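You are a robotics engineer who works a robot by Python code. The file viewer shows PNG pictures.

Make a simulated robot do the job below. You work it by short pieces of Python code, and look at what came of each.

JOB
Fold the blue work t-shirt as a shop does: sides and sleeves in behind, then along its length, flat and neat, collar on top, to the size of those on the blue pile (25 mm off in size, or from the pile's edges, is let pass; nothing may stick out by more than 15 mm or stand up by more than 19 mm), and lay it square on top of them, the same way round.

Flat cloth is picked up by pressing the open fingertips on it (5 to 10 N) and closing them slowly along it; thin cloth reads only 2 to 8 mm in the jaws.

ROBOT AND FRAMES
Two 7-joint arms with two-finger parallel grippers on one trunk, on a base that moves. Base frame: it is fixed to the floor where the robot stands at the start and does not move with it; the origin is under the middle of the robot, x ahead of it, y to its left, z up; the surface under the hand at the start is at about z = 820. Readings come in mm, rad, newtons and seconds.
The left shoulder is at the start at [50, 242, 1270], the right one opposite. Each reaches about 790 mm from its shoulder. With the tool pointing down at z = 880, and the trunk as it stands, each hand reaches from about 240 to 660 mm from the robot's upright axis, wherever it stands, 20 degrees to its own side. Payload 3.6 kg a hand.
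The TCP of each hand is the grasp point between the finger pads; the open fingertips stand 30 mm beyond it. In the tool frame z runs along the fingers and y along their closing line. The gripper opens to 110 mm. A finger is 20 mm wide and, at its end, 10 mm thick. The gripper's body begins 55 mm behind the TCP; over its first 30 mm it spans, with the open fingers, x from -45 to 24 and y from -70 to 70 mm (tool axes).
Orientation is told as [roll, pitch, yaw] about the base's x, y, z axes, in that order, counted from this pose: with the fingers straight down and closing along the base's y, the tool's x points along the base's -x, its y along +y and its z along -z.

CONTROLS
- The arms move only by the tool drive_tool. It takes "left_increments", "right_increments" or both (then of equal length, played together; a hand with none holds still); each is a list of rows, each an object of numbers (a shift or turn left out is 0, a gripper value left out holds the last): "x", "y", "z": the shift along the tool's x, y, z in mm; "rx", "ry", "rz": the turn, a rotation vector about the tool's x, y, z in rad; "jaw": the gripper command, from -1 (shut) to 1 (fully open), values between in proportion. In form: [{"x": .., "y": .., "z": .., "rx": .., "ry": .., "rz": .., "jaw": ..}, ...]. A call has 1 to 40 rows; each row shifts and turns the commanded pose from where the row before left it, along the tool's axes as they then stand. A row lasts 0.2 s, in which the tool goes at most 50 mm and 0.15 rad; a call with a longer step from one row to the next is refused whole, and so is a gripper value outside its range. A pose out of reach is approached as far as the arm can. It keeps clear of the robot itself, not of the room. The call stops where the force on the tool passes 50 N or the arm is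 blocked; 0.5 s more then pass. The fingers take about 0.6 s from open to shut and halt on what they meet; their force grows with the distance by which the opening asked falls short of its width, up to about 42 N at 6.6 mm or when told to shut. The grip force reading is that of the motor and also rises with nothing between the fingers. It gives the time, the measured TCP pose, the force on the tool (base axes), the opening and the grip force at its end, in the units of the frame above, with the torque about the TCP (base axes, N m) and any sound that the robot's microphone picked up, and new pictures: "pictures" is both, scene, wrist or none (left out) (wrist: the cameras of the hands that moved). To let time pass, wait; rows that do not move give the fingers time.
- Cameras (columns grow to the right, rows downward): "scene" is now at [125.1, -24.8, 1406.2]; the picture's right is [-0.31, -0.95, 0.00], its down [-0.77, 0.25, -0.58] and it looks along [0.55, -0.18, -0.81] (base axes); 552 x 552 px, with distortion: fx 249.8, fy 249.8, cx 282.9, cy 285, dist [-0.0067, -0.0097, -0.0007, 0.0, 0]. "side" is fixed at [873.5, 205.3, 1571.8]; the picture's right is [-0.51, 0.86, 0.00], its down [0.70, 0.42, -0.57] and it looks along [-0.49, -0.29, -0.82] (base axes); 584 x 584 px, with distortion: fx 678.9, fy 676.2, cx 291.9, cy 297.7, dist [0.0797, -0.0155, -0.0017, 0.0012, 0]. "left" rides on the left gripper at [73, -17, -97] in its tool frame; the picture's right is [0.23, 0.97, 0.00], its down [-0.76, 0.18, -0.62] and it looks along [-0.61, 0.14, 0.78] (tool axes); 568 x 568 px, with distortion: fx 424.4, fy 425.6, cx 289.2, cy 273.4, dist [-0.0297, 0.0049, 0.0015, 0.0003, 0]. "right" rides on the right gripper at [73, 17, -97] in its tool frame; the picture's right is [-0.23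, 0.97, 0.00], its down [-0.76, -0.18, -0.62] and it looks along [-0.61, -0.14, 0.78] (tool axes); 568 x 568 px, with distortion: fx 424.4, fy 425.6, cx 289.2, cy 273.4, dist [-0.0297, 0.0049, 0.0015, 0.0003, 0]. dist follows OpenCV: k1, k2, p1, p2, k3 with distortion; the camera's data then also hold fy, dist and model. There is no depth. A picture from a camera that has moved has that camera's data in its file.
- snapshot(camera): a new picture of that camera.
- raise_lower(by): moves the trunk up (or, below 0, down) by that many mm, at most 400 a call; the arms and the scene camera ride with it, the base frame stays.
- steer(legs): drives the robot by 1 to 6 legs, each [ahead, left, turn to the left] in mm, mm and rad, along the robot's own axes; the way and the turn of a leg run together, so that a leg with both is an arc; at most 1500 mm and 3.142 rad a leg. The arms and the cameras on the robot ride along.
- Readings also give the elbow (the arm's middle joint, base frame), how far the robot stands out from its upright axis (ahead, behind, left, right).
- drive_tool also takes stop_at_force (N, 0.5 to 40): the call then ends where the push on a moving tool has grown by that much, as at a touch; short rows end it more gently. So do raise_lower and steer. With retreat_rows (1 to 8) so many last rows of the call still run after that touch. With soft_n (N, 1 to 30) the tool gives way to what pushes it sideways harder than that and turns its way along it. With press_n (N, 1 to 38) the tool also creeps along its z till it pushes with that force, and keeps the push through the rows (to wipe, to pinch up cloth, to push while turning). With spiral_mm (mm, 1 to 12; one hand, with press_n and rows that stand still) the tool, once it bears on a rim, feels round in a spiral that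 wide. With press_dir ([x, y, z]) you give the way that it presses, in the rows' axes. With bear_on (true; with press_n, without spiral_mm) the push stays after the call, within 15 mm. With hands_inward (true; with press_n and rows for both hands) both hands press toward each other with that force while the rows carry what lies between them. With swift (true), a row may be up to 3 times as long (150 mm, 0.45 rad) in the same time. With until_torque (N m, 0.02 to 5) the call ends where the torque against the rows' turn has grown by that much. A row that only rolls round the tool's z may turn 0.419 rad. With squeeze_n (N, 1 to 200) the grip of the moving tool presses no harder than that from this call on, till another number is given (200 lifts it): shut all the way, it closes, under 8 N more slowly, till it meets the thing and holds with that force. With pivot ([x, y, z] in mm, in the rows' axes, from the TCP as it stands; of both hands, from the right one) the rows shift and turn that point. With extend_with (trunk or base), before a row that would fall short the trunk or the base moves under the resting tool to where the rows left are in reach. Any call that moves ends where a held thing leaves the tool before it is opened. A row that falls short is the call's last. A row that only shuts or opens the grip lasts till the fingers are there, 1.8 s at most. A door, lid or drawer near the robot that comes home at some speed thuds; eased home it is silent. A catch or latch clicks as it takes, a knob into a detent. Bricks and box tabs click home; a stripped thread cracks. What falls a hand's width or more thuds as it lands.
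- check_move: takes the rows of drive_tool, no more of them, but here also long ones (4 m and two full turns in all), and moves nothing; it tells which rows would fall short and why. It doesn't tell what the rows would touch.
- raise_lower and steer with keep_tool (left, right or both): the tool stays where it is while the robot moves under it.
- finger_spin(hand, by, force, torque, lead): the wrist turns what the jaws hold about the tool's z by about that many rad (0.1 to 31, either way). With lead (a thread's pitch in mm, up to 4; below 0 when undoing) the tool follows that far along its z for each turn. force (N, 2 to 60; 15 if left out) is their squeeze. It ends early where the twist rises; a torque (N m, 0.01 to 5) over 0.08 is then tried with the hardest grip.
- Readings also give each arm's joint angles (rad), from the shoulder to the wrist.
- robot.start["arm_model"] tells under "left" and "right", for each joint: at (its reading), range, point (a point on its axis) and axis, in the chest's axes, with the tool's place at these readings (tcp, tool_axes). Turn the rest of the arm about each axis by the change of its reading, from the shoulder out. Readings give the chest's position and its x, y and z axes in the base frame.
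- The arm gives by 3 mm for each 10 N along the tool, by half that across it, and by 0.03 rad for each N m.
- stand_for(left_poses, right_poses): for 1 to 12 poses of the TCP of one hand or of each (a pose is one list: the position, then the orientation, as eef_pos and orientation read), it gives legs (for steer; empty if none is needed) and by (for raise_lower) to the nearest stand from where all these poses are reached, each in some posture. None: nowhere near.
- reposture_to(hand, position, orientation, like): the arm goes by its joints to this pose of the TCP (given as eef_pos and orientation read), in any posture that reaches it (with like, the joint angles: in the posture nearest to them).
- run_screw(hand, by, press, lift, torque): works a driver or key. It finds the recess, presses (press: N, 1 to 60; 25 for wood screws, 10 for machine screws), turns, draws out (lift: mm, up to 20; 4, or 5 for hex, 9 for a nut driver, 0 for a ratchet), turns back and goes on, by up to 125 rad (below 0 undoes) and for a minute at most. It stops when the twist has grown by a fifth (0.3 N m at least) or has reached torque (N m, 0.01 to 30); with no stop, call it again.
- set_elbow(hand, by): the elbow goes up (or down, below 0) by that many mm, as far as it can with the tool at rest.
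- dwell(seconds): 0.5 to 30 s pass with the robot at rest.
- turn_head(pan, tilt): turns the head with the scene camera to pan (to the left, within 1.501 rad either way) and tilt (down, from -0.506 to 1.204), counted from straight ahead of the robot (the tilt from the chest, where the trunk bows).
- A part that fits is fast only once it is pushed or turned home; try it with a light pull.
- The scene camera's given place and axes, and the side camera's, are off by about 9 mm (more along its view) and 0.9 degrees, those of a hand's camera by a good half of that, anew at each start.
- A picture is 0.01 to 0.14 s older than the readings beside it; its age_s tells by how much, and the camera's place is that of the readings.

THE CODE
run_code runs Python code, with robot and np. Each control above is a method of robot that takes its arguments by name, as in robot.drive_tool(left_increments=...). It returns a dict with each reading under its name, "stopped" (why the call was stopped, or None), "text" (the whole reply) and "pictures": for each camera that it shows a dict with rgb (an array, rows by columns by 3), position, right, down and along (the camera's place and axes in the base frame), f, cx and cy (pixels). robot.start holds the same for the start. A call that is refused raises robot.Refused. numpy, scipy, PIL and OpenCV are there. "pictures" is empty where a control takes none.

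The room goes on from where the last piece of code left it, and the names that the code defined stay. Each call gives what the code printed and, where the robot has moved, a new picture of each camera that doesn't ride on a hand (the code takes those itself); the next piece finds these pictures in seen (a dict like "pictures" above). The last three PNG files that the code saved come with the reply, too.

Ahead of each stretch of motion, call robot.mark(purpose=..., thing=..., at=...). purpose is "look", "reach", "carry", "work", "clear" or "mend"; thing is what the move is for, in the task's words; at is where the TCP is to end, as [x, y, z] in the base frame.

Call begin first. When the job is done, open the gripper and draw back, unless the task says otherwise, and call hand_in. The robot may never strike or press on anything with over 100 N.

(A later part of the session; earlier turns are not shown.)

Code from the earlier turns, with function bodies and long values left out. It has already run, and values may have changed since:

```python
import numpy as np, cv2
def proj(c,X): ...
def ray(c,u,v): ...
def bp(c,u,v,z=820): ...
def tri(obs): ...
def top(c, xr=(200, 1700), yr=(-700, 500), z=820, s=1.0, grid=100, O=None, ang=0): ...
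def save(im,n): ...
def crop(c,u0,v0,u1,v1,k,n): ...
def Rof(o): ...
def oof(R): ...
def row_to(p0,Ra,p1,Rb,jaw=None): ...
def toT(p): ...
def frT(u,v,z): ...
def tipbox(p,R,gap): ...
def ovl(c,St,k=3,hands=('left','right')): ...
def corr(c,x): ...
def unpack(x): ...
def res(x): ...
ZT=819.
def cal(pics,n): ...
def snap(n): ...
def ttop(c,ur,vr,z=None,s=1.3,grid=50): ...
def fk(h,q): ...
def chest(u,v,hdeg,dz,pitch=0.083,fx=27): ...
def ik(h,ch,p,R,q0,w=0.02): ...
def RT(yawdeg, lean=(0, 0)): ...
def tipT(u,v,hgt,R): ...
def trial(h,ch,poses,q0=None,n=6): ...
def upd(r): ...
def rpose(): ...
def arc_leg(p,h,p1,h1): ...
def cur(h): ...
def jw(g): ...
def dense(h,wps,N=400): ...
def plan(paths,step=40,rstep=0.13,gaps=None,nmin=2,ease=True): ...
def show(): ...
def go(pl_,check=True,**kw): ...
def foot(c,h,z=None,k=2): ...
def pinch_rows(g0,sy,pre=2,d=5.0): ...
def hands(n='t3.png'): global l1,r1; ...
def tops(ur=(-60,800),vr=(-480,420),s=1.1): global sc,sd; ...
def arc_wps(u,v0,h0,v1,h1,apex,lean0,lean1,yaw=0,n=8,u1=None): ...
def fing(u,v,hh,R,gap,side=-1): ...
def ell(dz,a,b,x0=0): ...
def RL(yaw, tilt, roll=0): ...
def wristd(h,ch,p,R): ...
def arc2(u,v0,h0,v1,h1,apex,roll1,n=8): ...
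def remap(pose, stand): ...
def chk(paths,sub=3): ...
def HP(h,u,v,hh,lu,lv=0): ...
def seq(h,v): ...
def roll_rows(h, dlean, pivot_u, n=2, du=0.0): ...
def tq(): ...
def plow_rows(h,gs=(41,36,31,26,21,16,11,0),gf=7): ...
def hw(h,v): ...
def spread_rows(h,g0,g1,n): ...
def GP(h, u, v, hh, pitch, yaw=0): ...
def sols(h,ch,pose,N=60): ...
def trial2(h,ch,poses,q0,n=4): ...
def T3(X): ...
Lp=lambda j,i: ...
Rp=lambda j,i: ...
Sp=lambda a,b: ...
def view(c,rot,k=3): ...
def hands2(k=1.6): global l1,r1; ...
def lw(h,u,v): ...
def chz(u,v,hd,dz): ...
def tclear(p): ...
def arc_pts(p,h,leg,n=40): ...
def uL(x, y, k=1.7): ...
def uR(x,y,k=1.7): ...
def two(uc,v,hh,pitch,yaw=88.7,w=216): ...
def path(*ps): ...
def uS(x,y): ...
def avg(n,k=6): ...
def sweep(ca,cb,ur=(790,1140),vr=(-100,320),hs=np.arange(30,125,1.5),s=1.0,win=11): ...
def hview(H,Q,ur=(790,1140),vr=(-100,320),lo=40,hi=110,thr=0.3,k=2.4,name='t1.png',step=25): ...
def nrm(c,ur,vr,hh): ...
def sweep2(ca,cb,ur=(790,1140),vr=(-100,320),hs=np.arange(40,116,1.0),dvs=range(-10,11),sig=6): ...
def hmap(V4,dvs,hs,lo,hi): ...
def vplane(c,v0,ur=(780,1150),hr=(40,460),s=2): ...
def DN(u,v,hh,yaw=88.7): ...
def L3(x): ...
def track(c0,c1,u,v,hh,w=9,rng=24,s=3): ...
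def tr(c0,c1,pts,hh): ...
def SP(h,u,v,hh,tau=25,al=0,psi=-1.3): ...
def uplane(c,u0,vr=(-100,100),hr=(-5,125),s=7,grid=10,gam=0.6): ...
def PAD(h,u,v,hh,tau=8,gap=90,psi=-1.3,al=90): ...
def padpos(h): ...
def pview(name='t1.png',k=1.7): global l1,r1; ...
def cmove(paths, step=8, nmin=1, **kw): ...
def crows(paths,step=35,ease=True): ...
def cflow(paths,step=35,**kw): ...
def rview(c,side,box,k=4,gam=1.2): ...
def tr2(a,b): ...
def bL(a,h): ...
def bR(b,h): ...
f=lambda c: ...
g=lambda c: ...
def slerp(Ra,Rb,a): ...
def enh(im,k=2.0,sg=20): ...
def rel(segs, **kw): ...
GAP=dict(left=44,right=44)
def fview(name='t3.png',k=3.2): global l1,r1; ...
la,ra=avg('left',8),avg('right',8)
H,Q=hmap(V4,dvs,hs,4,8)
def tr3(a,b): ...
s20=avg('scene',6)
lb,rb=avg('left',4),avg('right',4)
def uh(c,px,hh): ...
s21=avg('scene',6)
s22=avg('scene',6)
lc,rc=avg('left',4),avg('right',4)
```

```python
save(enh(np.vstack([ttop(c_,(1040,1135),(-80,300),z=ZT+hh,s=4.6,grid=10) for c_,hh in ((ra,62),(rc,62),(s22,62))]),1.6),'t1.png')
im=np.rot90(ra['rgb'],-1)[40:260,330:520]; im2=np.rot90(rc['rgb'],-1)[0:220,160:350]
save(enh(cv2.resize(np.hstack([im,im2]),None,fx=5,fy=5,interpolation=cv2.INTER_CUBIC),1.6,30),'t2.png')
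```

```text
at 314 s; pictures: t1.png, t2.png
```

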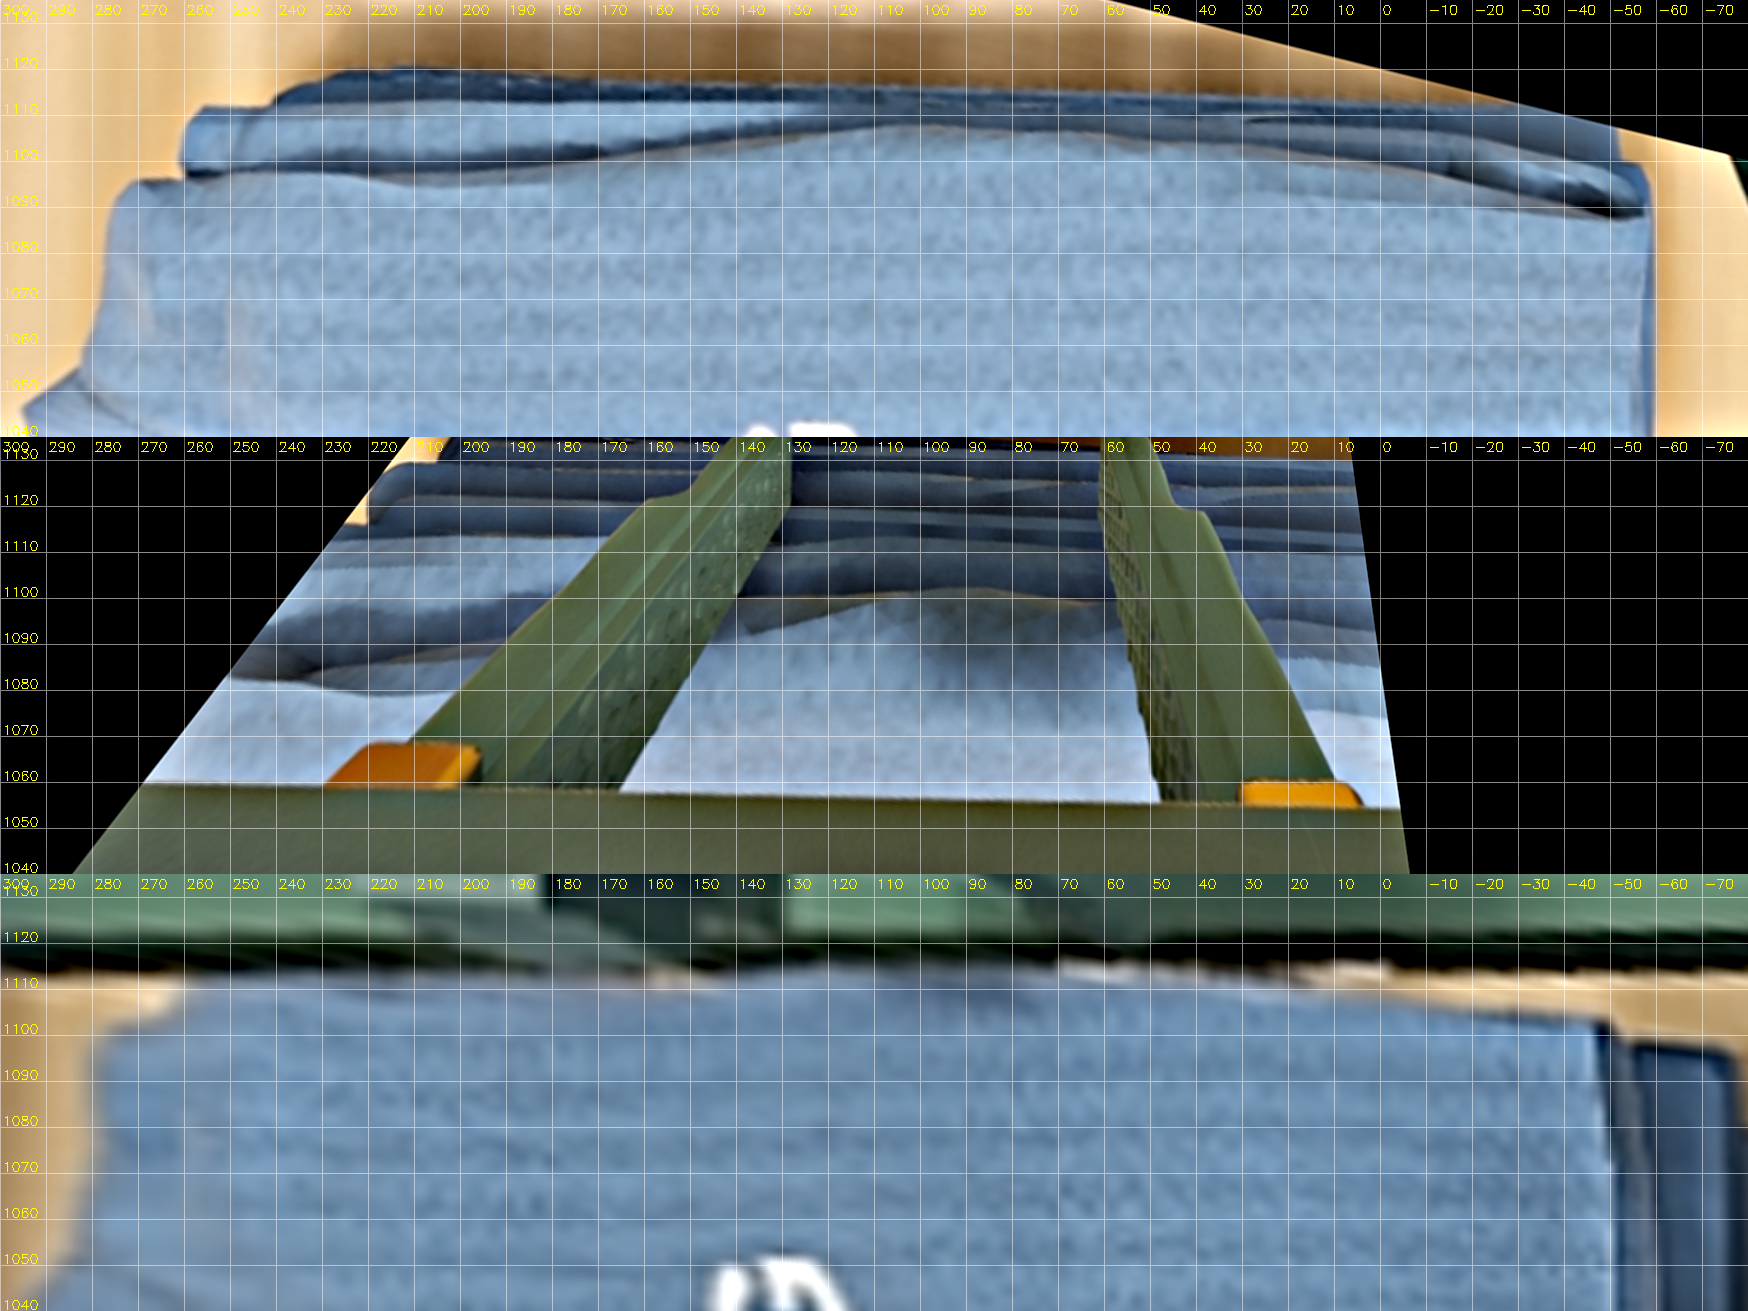

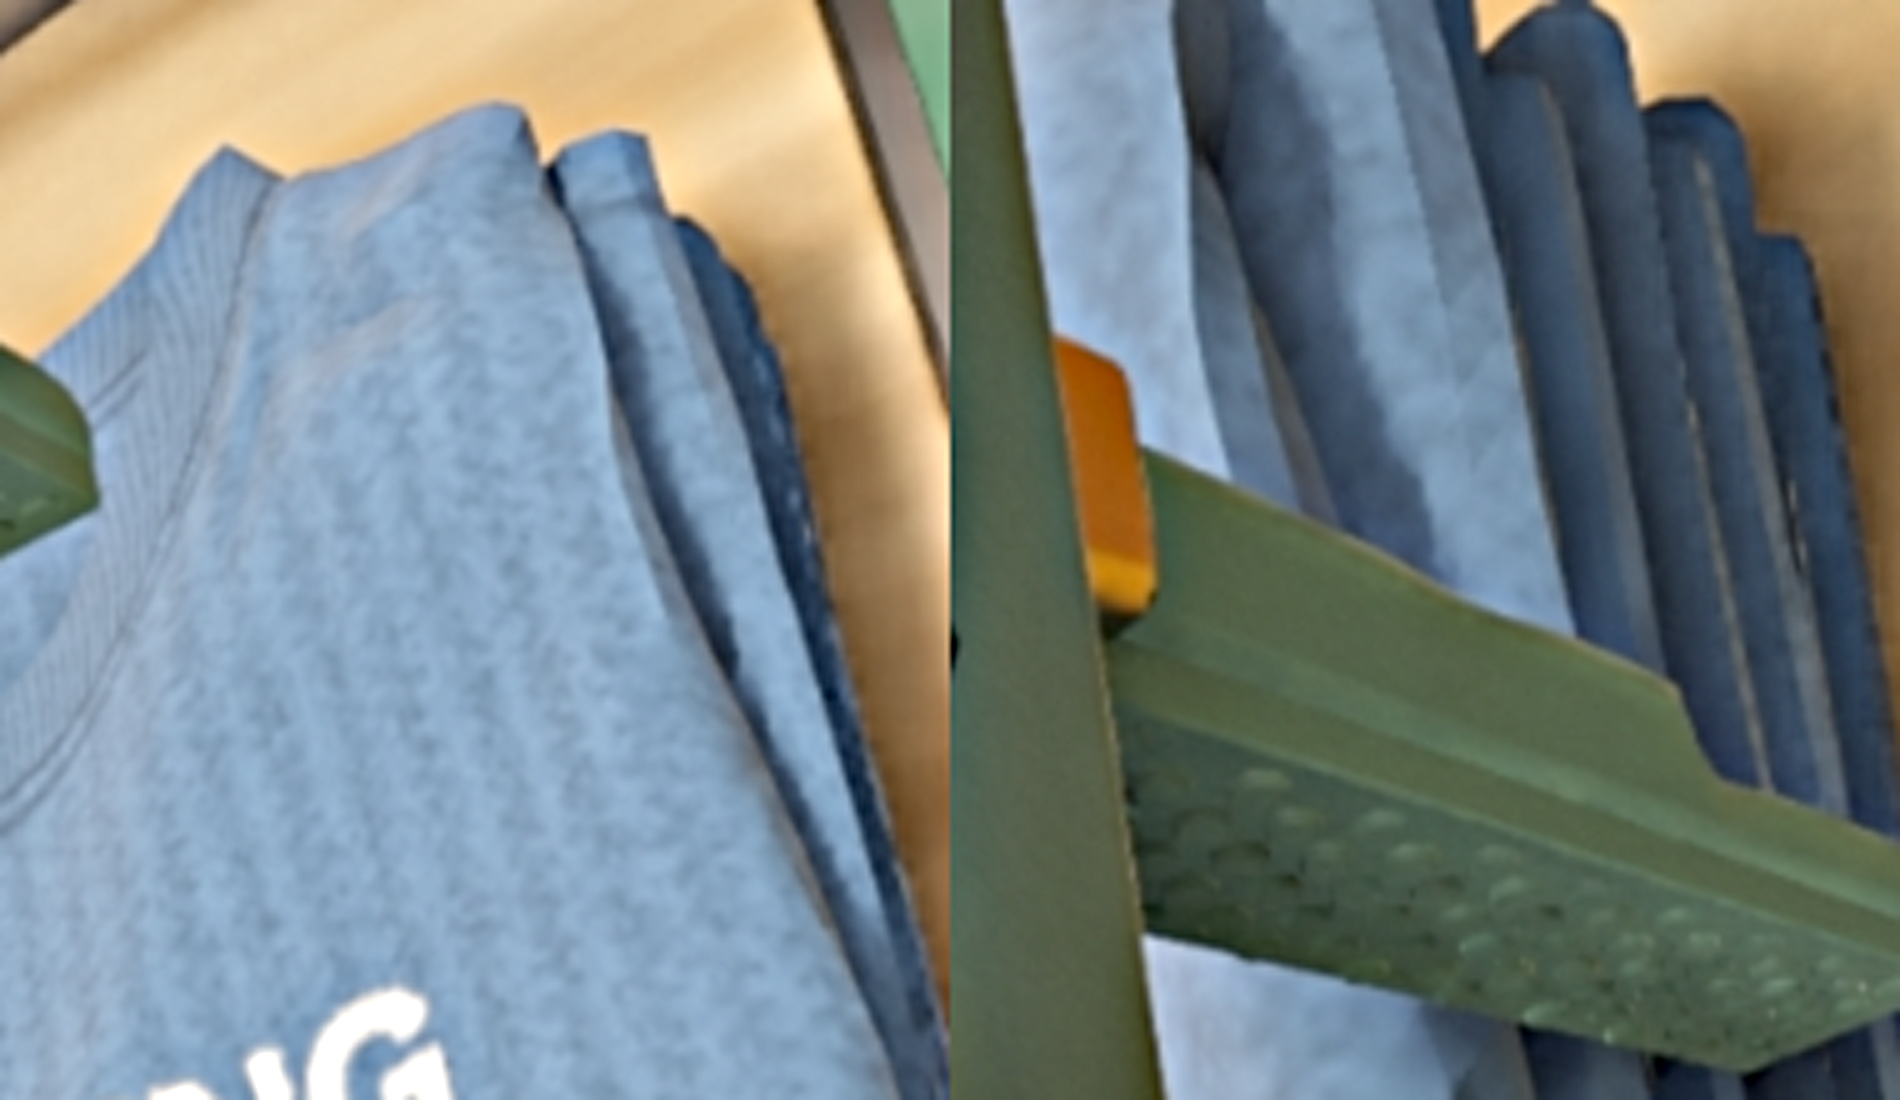

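```python
robot.mark(purpose='work',thing='side edges of the blue work t-shirt: square them with the pile',at=[float(x) for x in frT(1082,215,ZT+98)])
P_=dict(left=[GP('left',797,82,65,0,88.7),GP('left',803,80,64.6,0,88.7),GP('left',815,80,64.6,0,88.7),GP('left',827,79.5,64.6,0,88.7)],
        right=[GP('right',1127,130,100,0,88.7),GP('right',1090,208,108,0,88.7),GP('right',1082,215,84,0,88.7),GP('right',1082,215,68,0,88.7)])
pl4=plan(P_,step=16)
pl4['left_increments'][0]['jaw']=jw(88); pl4['right_increments'][3]['jaw']=jw(40); GAP.update(left=88,right=40)
go(pl4)
s23=avg('scene',6); hands2(1.7)
save(np.hstack([ttop(c_,(760,1170),(-130,350),z=ZT+72,s=1.9) for c_ in (s22,s23)]),'t1.png')
```

```text
left tip [825.8  79.2] h 64.8 F [-1.4, 0.5, 1.0] gap 87.6 grip 0.2 q [ 0.98  0.54 -1.1   1.87  1.81 -2.24  0.32] elb [583. -68.] 1060.0
right tip [1081.7  214.9] h 68.4 F [0.0, -0.1, 1.4] gap 39.6 grip 0.1 q [ 1.14  0.26 -1.01  1.19  1.66 -2.1  -0.08] elb [1261.  -12.] 1087.1
stopped None t 317.4
["left joints allow a turn about the tool's z of: [3.491, -2.793]", "right joints allow a turn about the tool's z of: [3.142, -2.793]"]
at 317 s; pictures: scene, side, t3.png, t1.png
```

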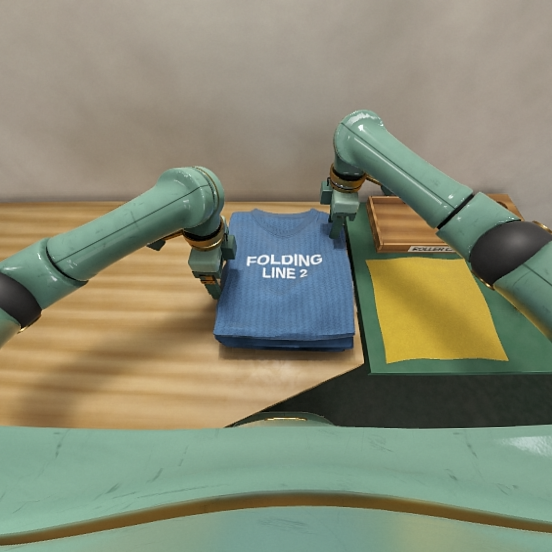

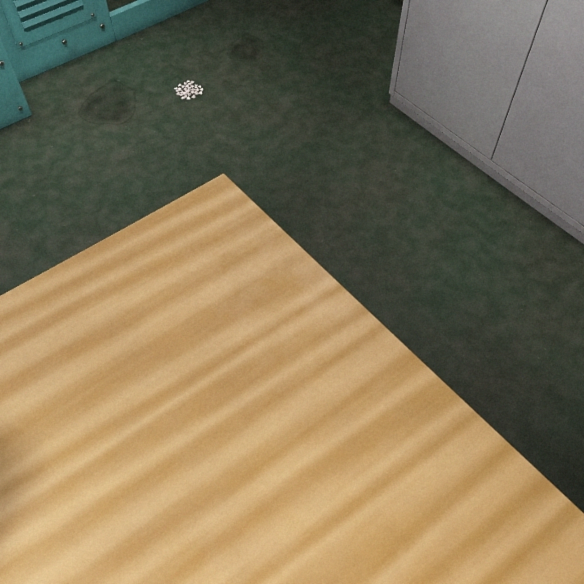

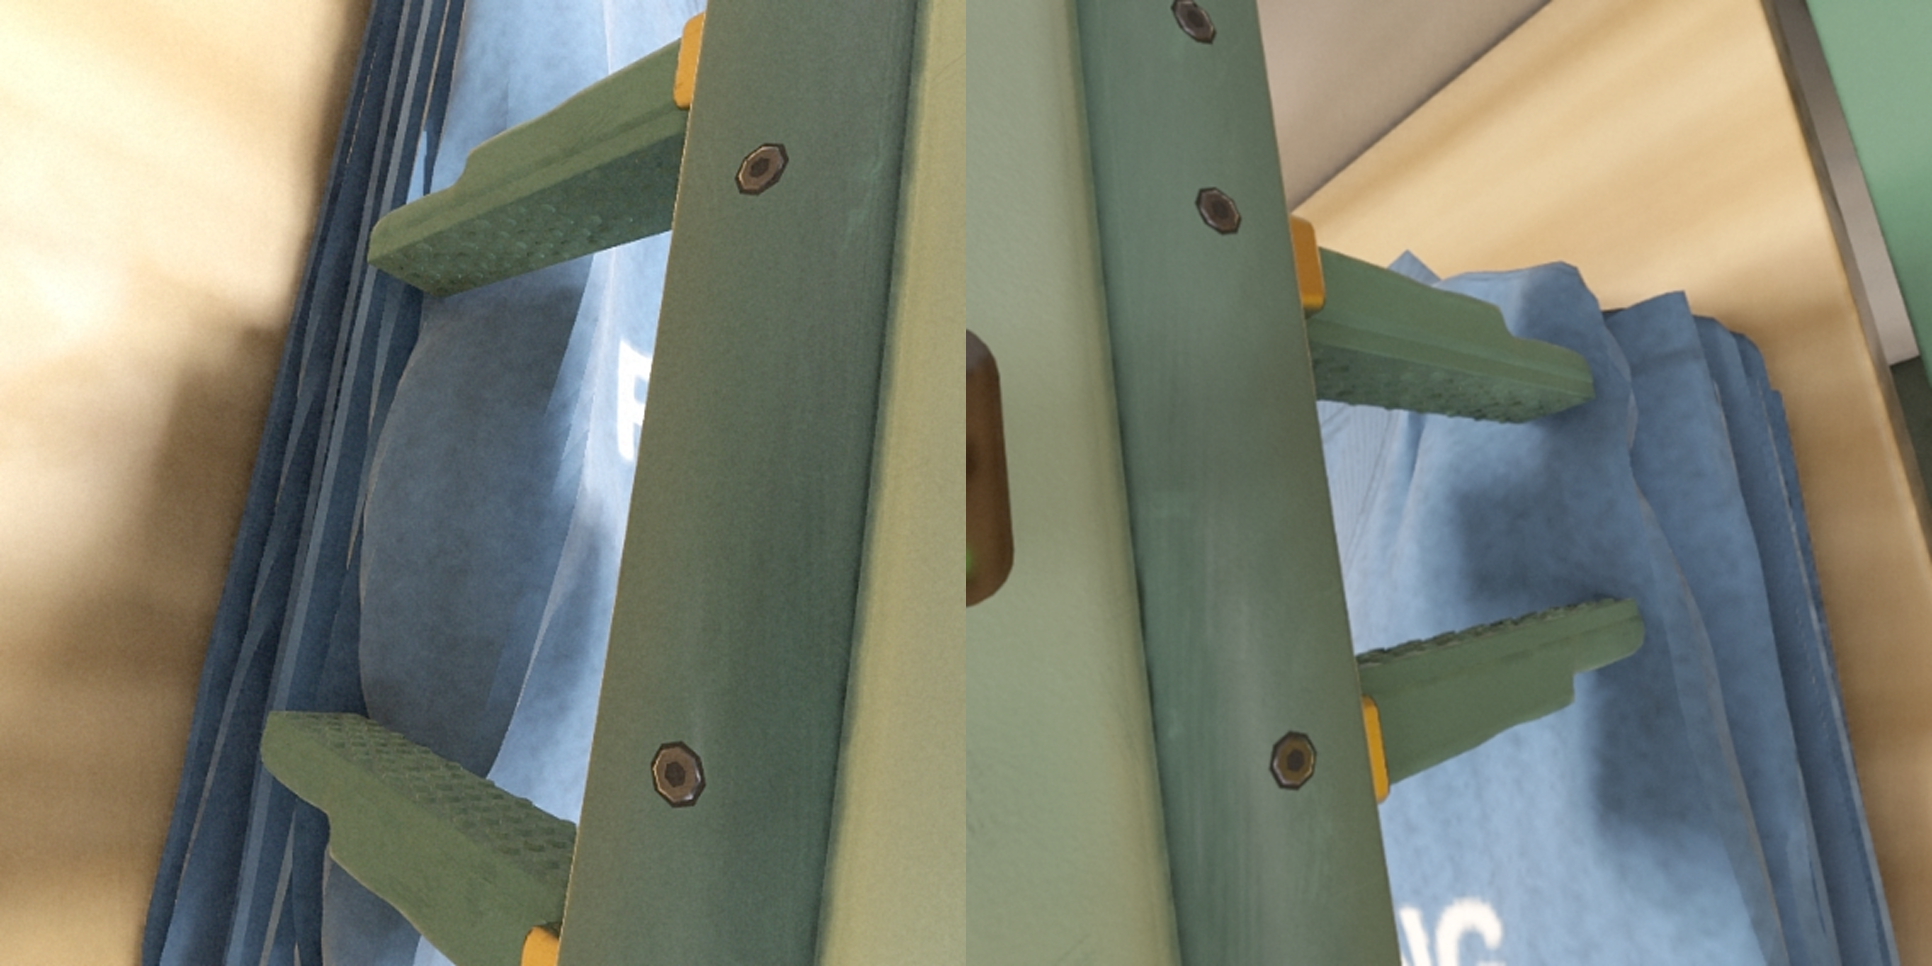

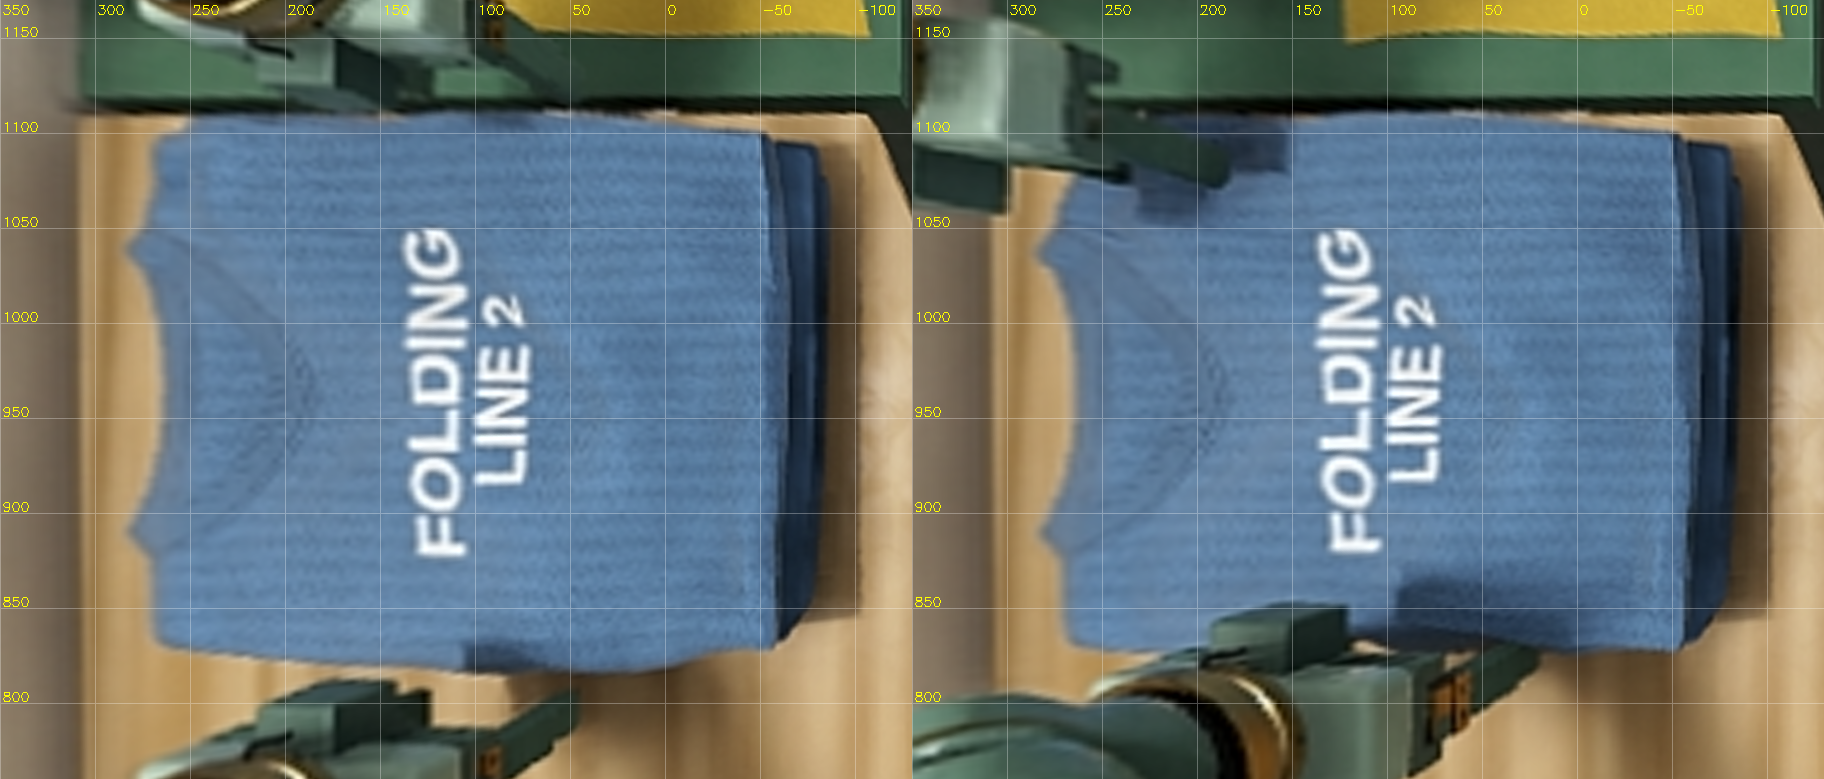

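```python
rel([(4,dict(left=(-16,0.4,0),right=(10,-0.2,-1)),None),(3,dict(left=(-15,0.3,0),right=(0,0,34)),None)])
s24=avg('scene',6); hands2(1.7); ld,rd=avg('left',4),avg('right',4)
save(np.hstack([ttop(c_,(760,1170),(-130,350),z=ZT+72,s=1.9) for c_ in (s22,s24)]),'t1.png')
save(enh(np.hstack([ttop(ld,(795,875),(0,170),z=ZT+66,s=5.5,grid=10),ttop(rd,(1050,1130),(130,300),z=ZT+70,s=5.5,grid=10)]),1.5),'t2.png')
```

```text
left tip [795.8  79.7] h 64.7 F [-0.3, -0.2, -0.2] gap 87.6 grip 0.0 q [ 0.96  0.62 -1.07  1.9   1.81 -2.21  0.25] elb [560. -81.] 1062.9
right tip [1092.4  214.4] h 101.5 F [0.1, 0.0, -0.4] gap 39.6 grip 0.2 q [ 1.19  0.31 -1.02  1.26  1.78 -2.19 -0.  ] elb [1276.   -8.] 1101.9
stopped None t 319.3
["left joints allow a turn about the tool's z of: [3.491, -2.793]", "right joints allow a turn about the tool's z of: [3.142, -2.967]"]
at 319 s; pictures: scene, side, t3.png, t1.png, t2.png
```

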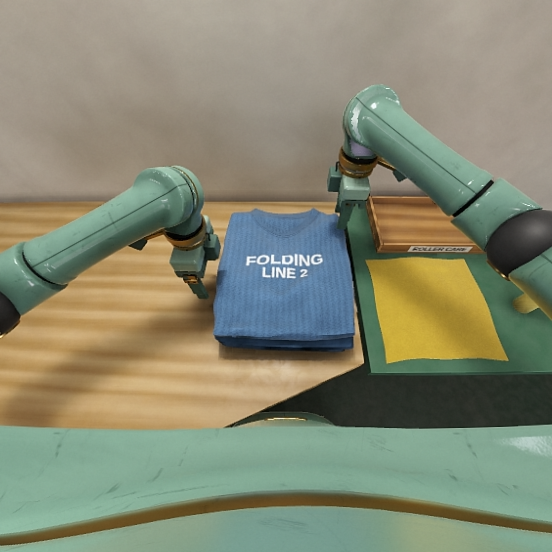

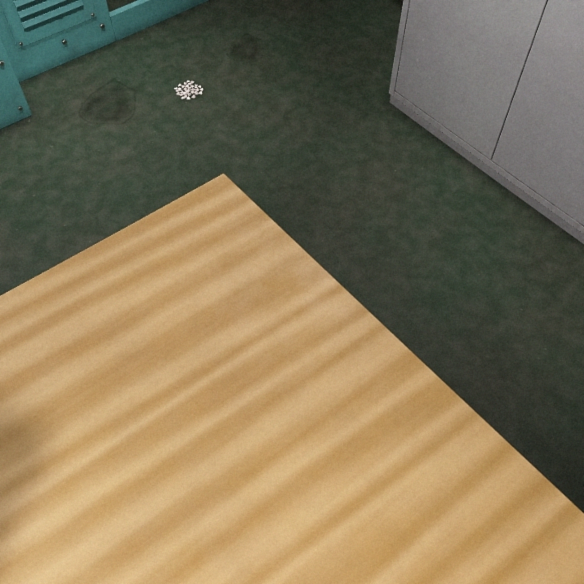

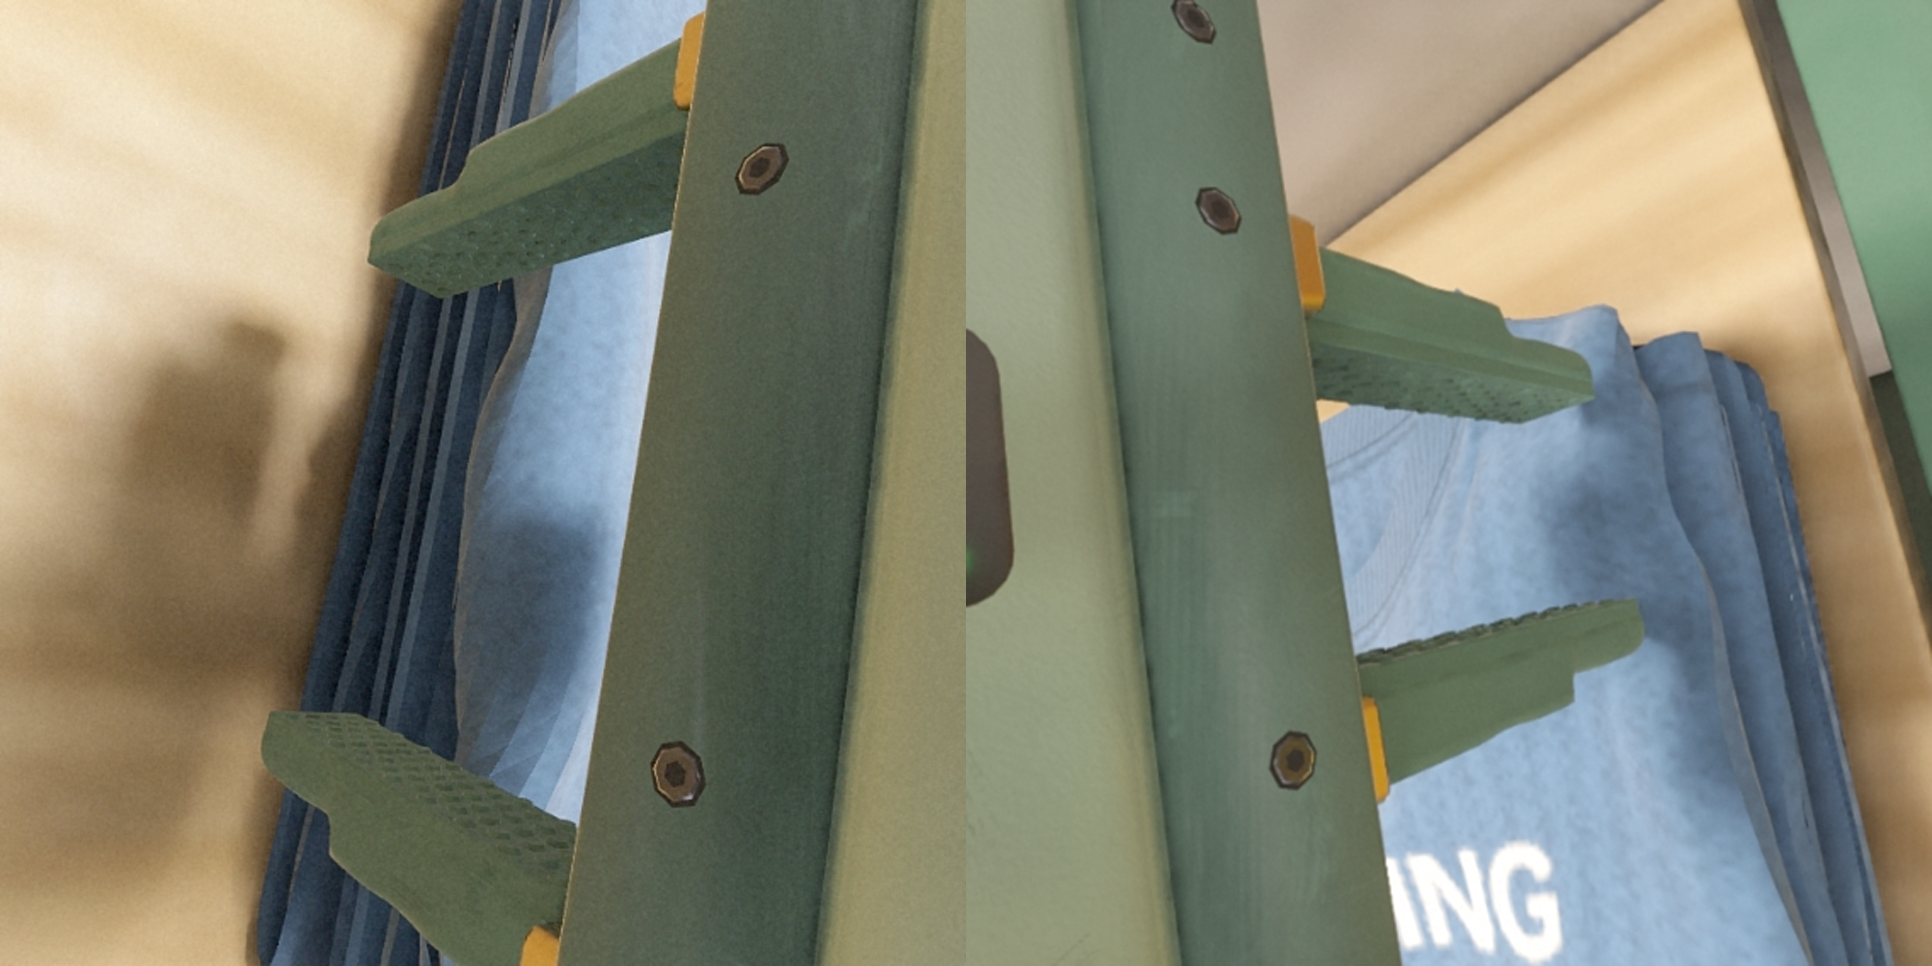

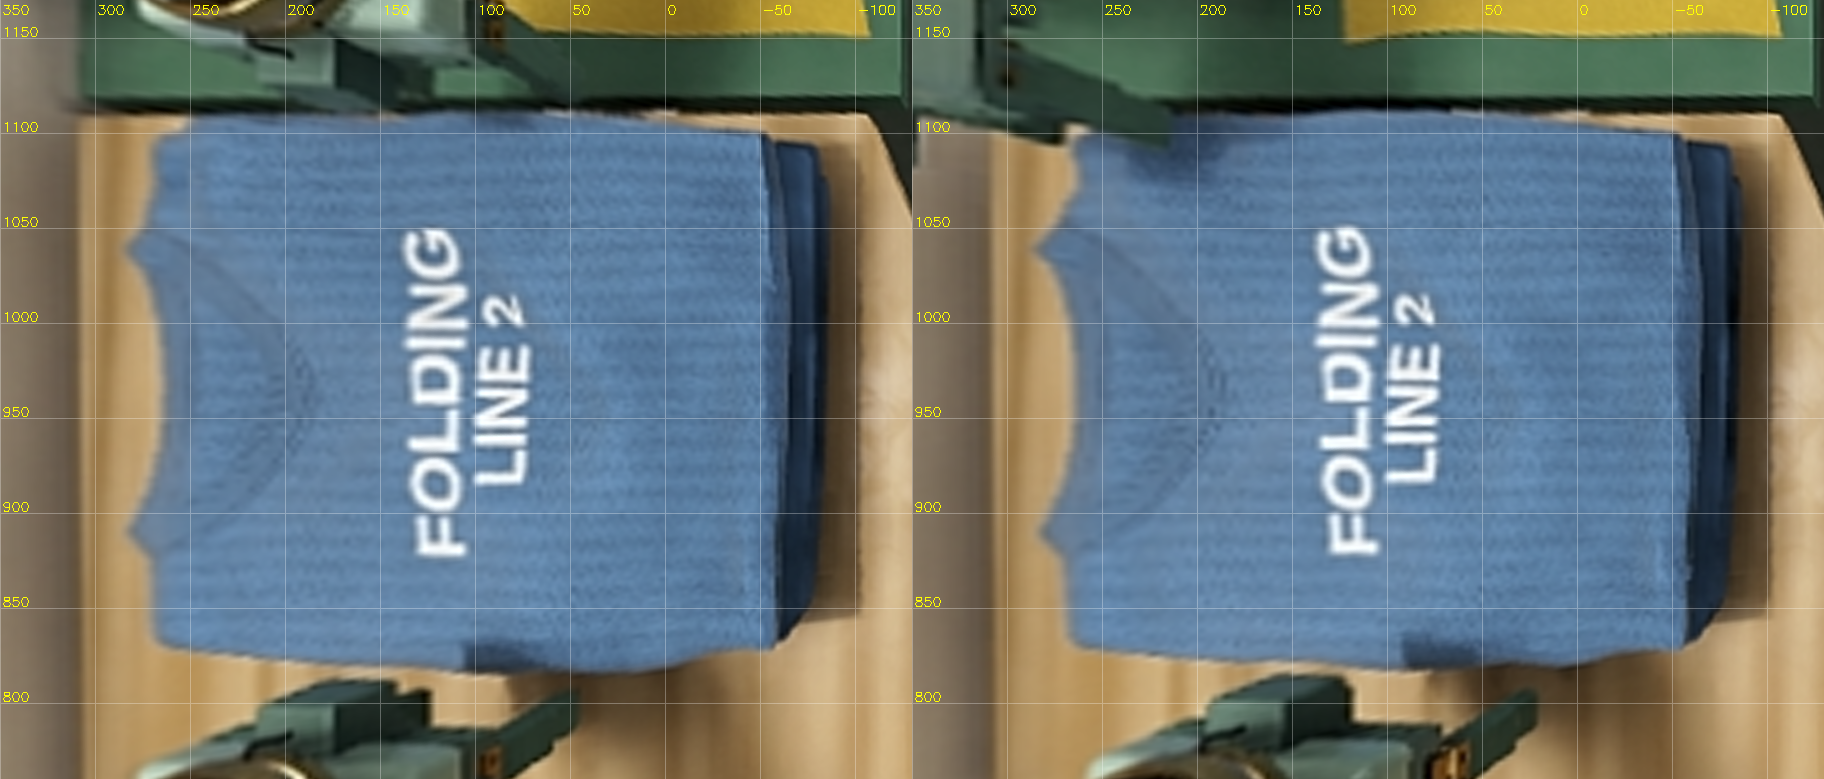

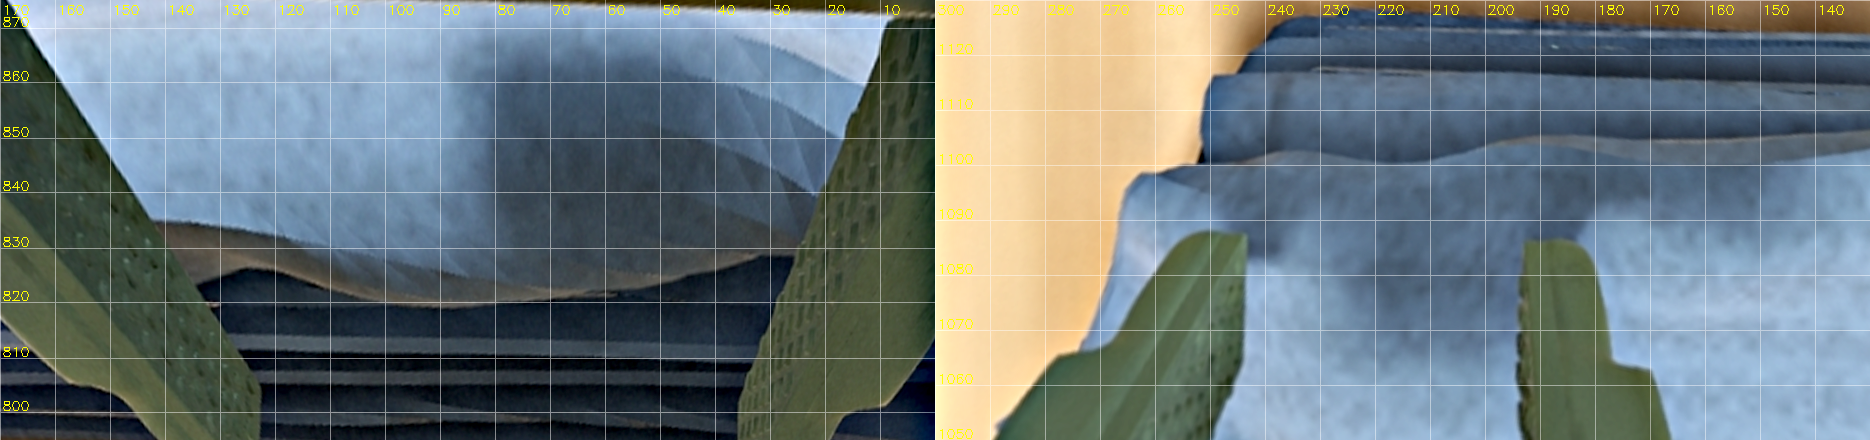

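```python
robot.mark(purpose='clear',thing='blue work t-shirt',at=[float(x) for x in frT(843,80,ZT+300)])
T_=two(968.5,80,270,0,w=250)
P_=dict(left=[GP('left',800,80,150,0,88.7),T_['left']],right=[GP('right',1093,170,180,0,88.7),T_['right']])
go(plan(P_,step=35,gaps=dict(left=110,right=110))); GAP.update(left=110,right=110)
la1,ra1,H1,Q1=la,ra,H,Q
la,ra=avg('left',12),avg('right',12); s25=avg('scene',10)
V4=sweep2(la,ra,hs=np.arange(56,101,1.0),dvs=range(2,9),sig=7); H,Q=hmap(V4,list(range(2,9)),np.arange(56,101,1.0),4,6); hview(H,Q,lo=55,hi=100)
save(np.hstack([ttop(c_,(790,1140),(-110,320),z=ZT+74,s=1.5) for c_ in (la,ra,s25)]),'t2.png')
save(np.hstack([np.rot90(cv2.resize(np.clip((c_['rgb']/255.)**0.7*255,0,255).astype(np.uint8),None,fx=1.7,fy=1.7,interpolation=cv2.INTER_CUBIC),k_) for c_,k_ in ((la,1),(ra,-1))]).copy(),'t3.png')
```

```text
left tip [843.4  83.5] h 270.2 F [-0.4, -0.1, -0.3] gap 109.7 grip 0.1 q [ 1.62  0.54 -1.25  1.89  2.51 -2.38  0.64] elb [583. -10.] 1224.0
right tip [1093.    76.5] h 269.0 F [0.0, 0.1, -0.4] gap 109.9 grip 0.1 q [ 1.64  0.6  -1.26  1.95  2.51 -2.34  0.68] elb [1357.  -10.] 1227.9
stopped None t 321.6
["left joints allow a turn about the tool's z of: [4.014, -3.491]", "right joints allow a turn about the tool's z of: [3.316, -4.014]"]
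at 322 s; pictures: scene, side, t1.png, t2.png, t3.png
```

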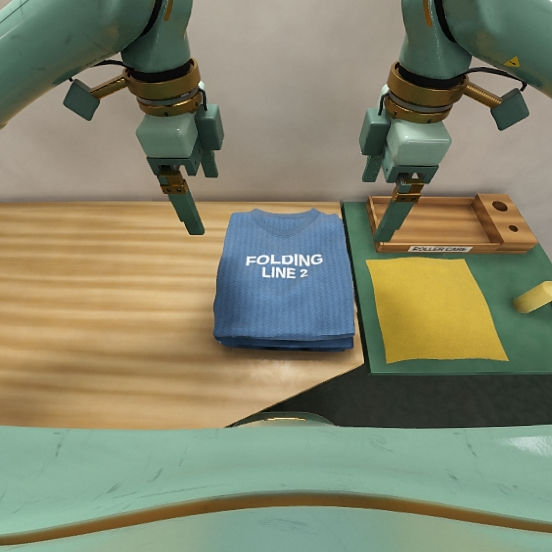

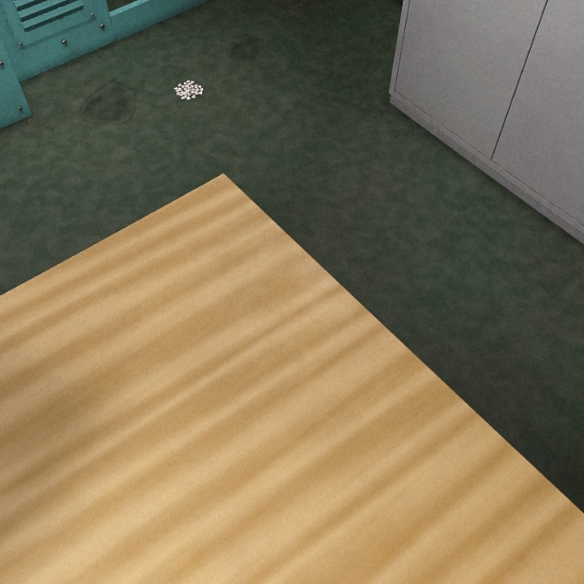

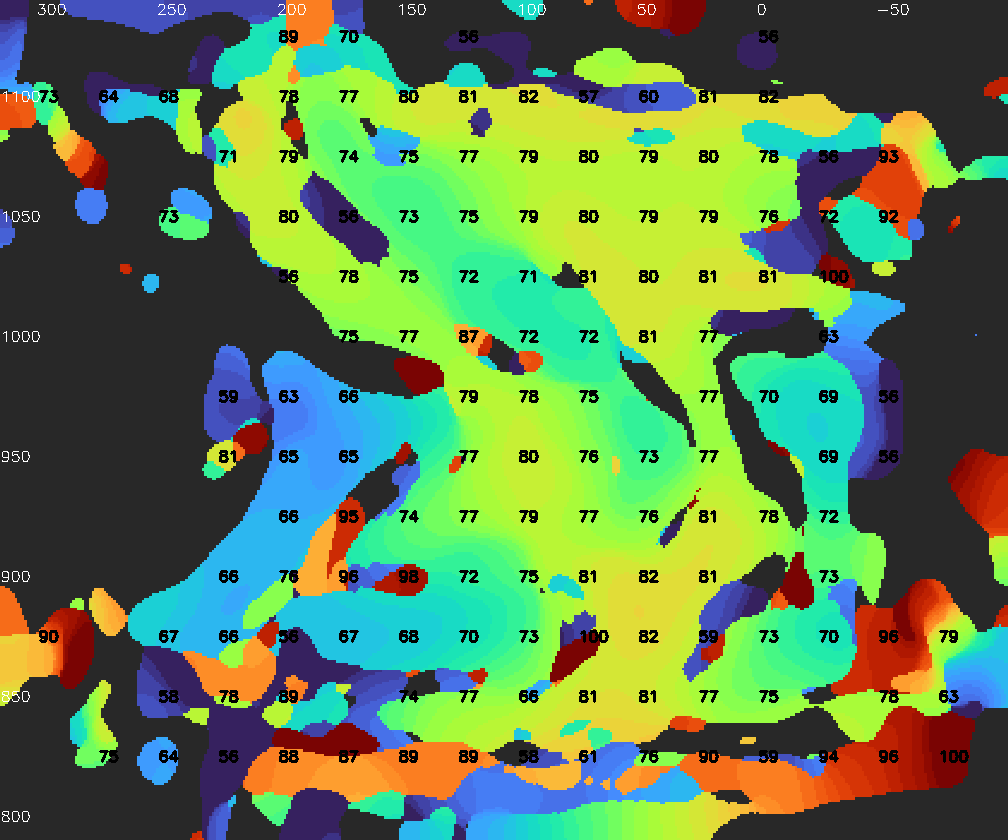

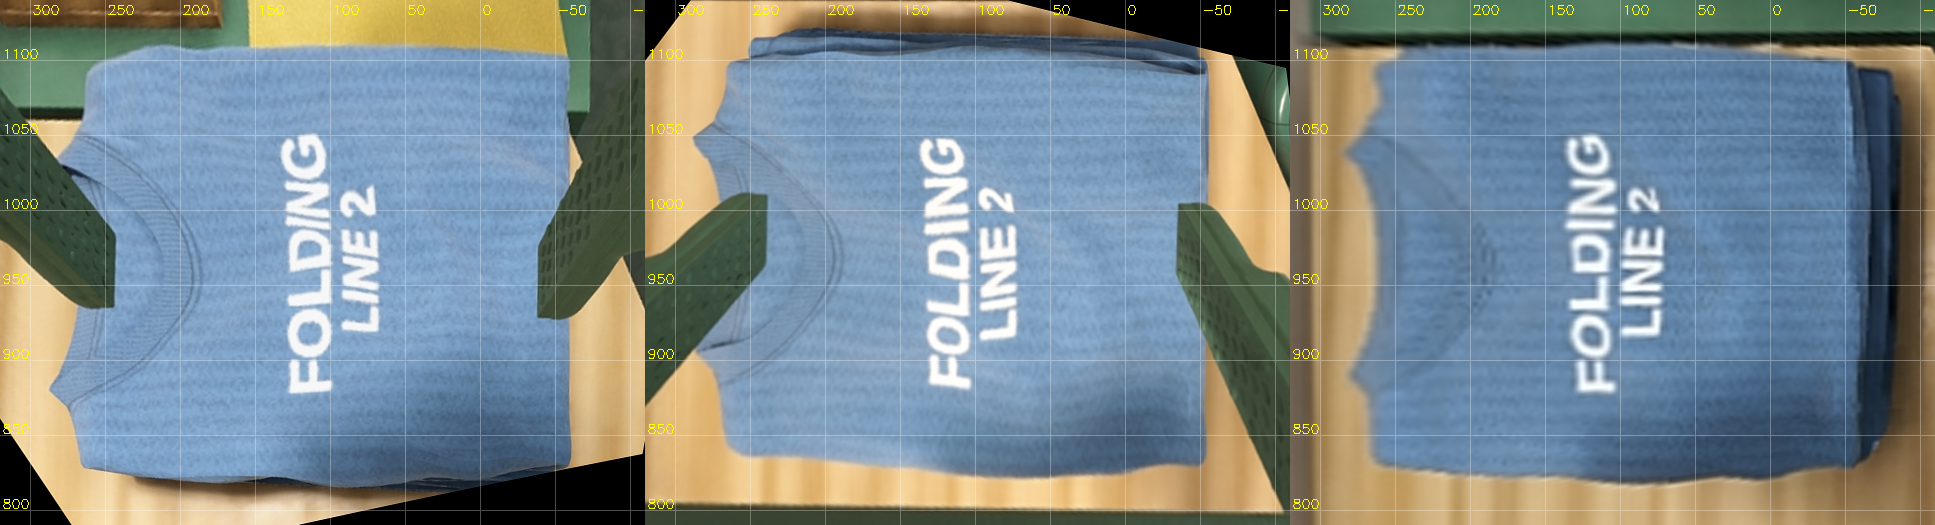

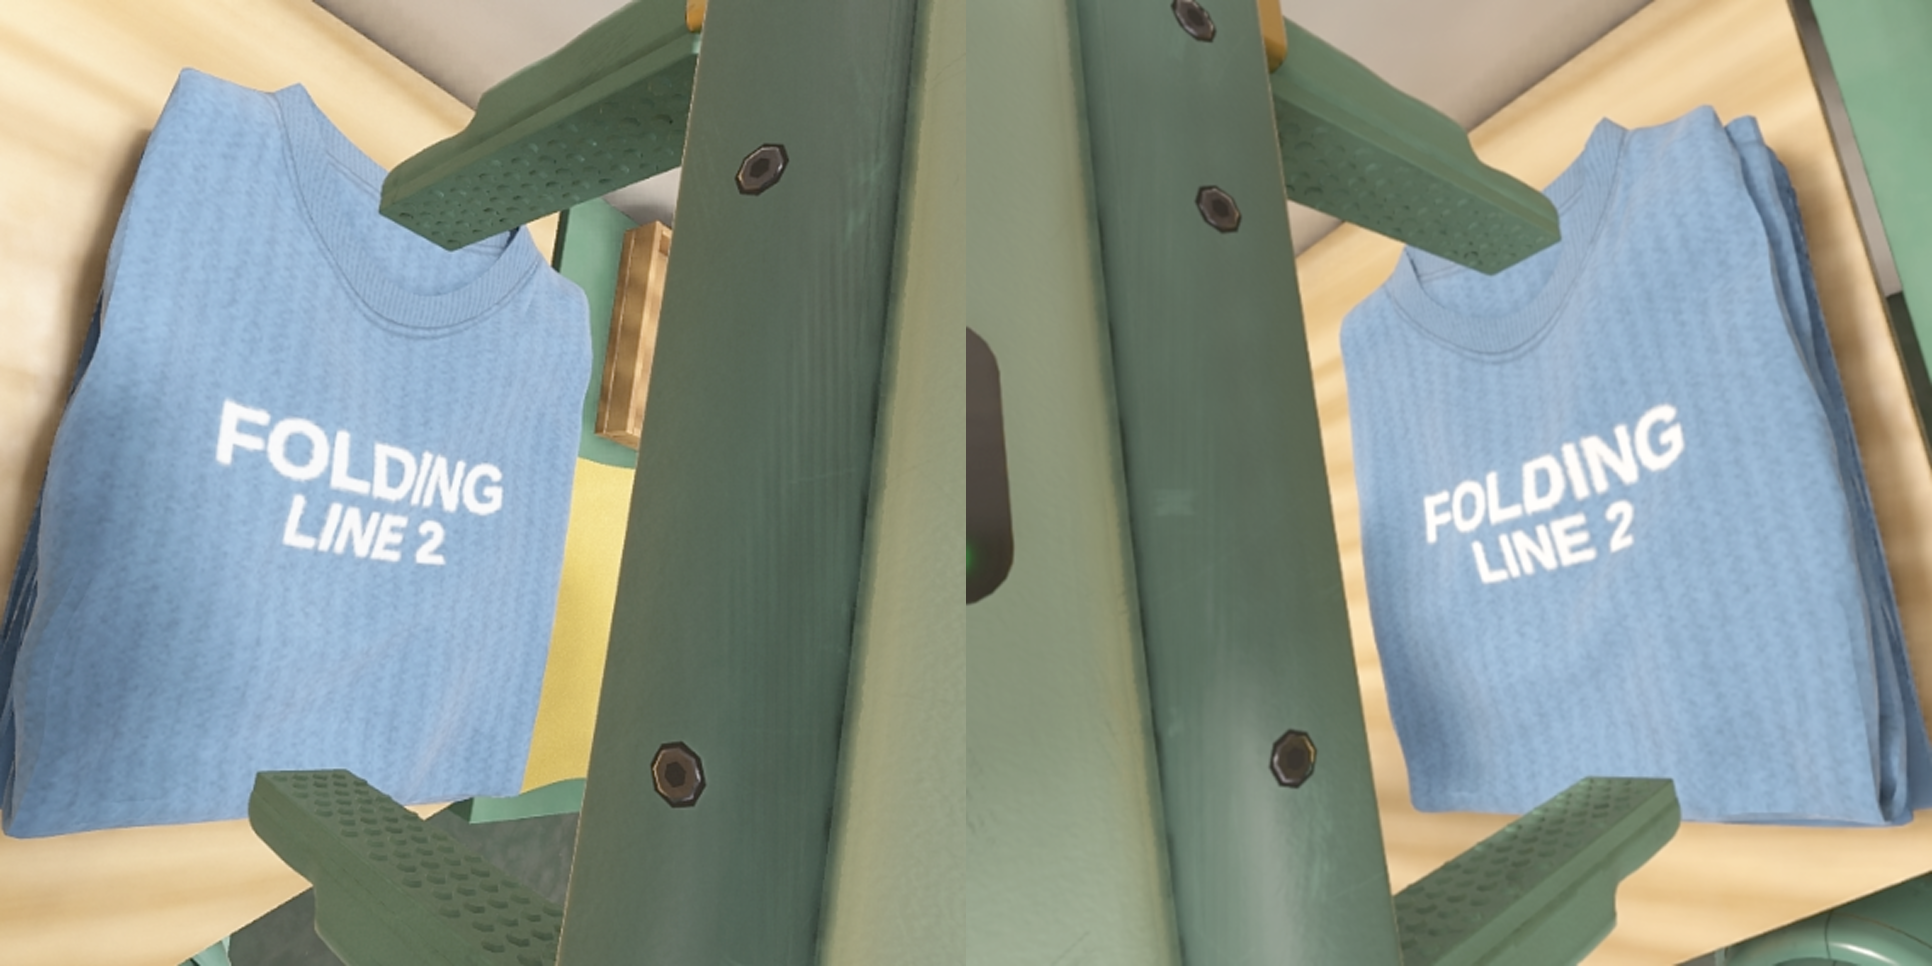

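```python
save(np.hstack([enh(ttop(c_,(810,1120),(-90,0),z=ZT+80,s=4.5,grid=10),1.8) for c_ in (la,ra,s25)]),'t1.png')
crop(s25,195,290,375,365,9,'t2.png')
```

```text
at 322 s; pictures: t1.png, t2.png
```

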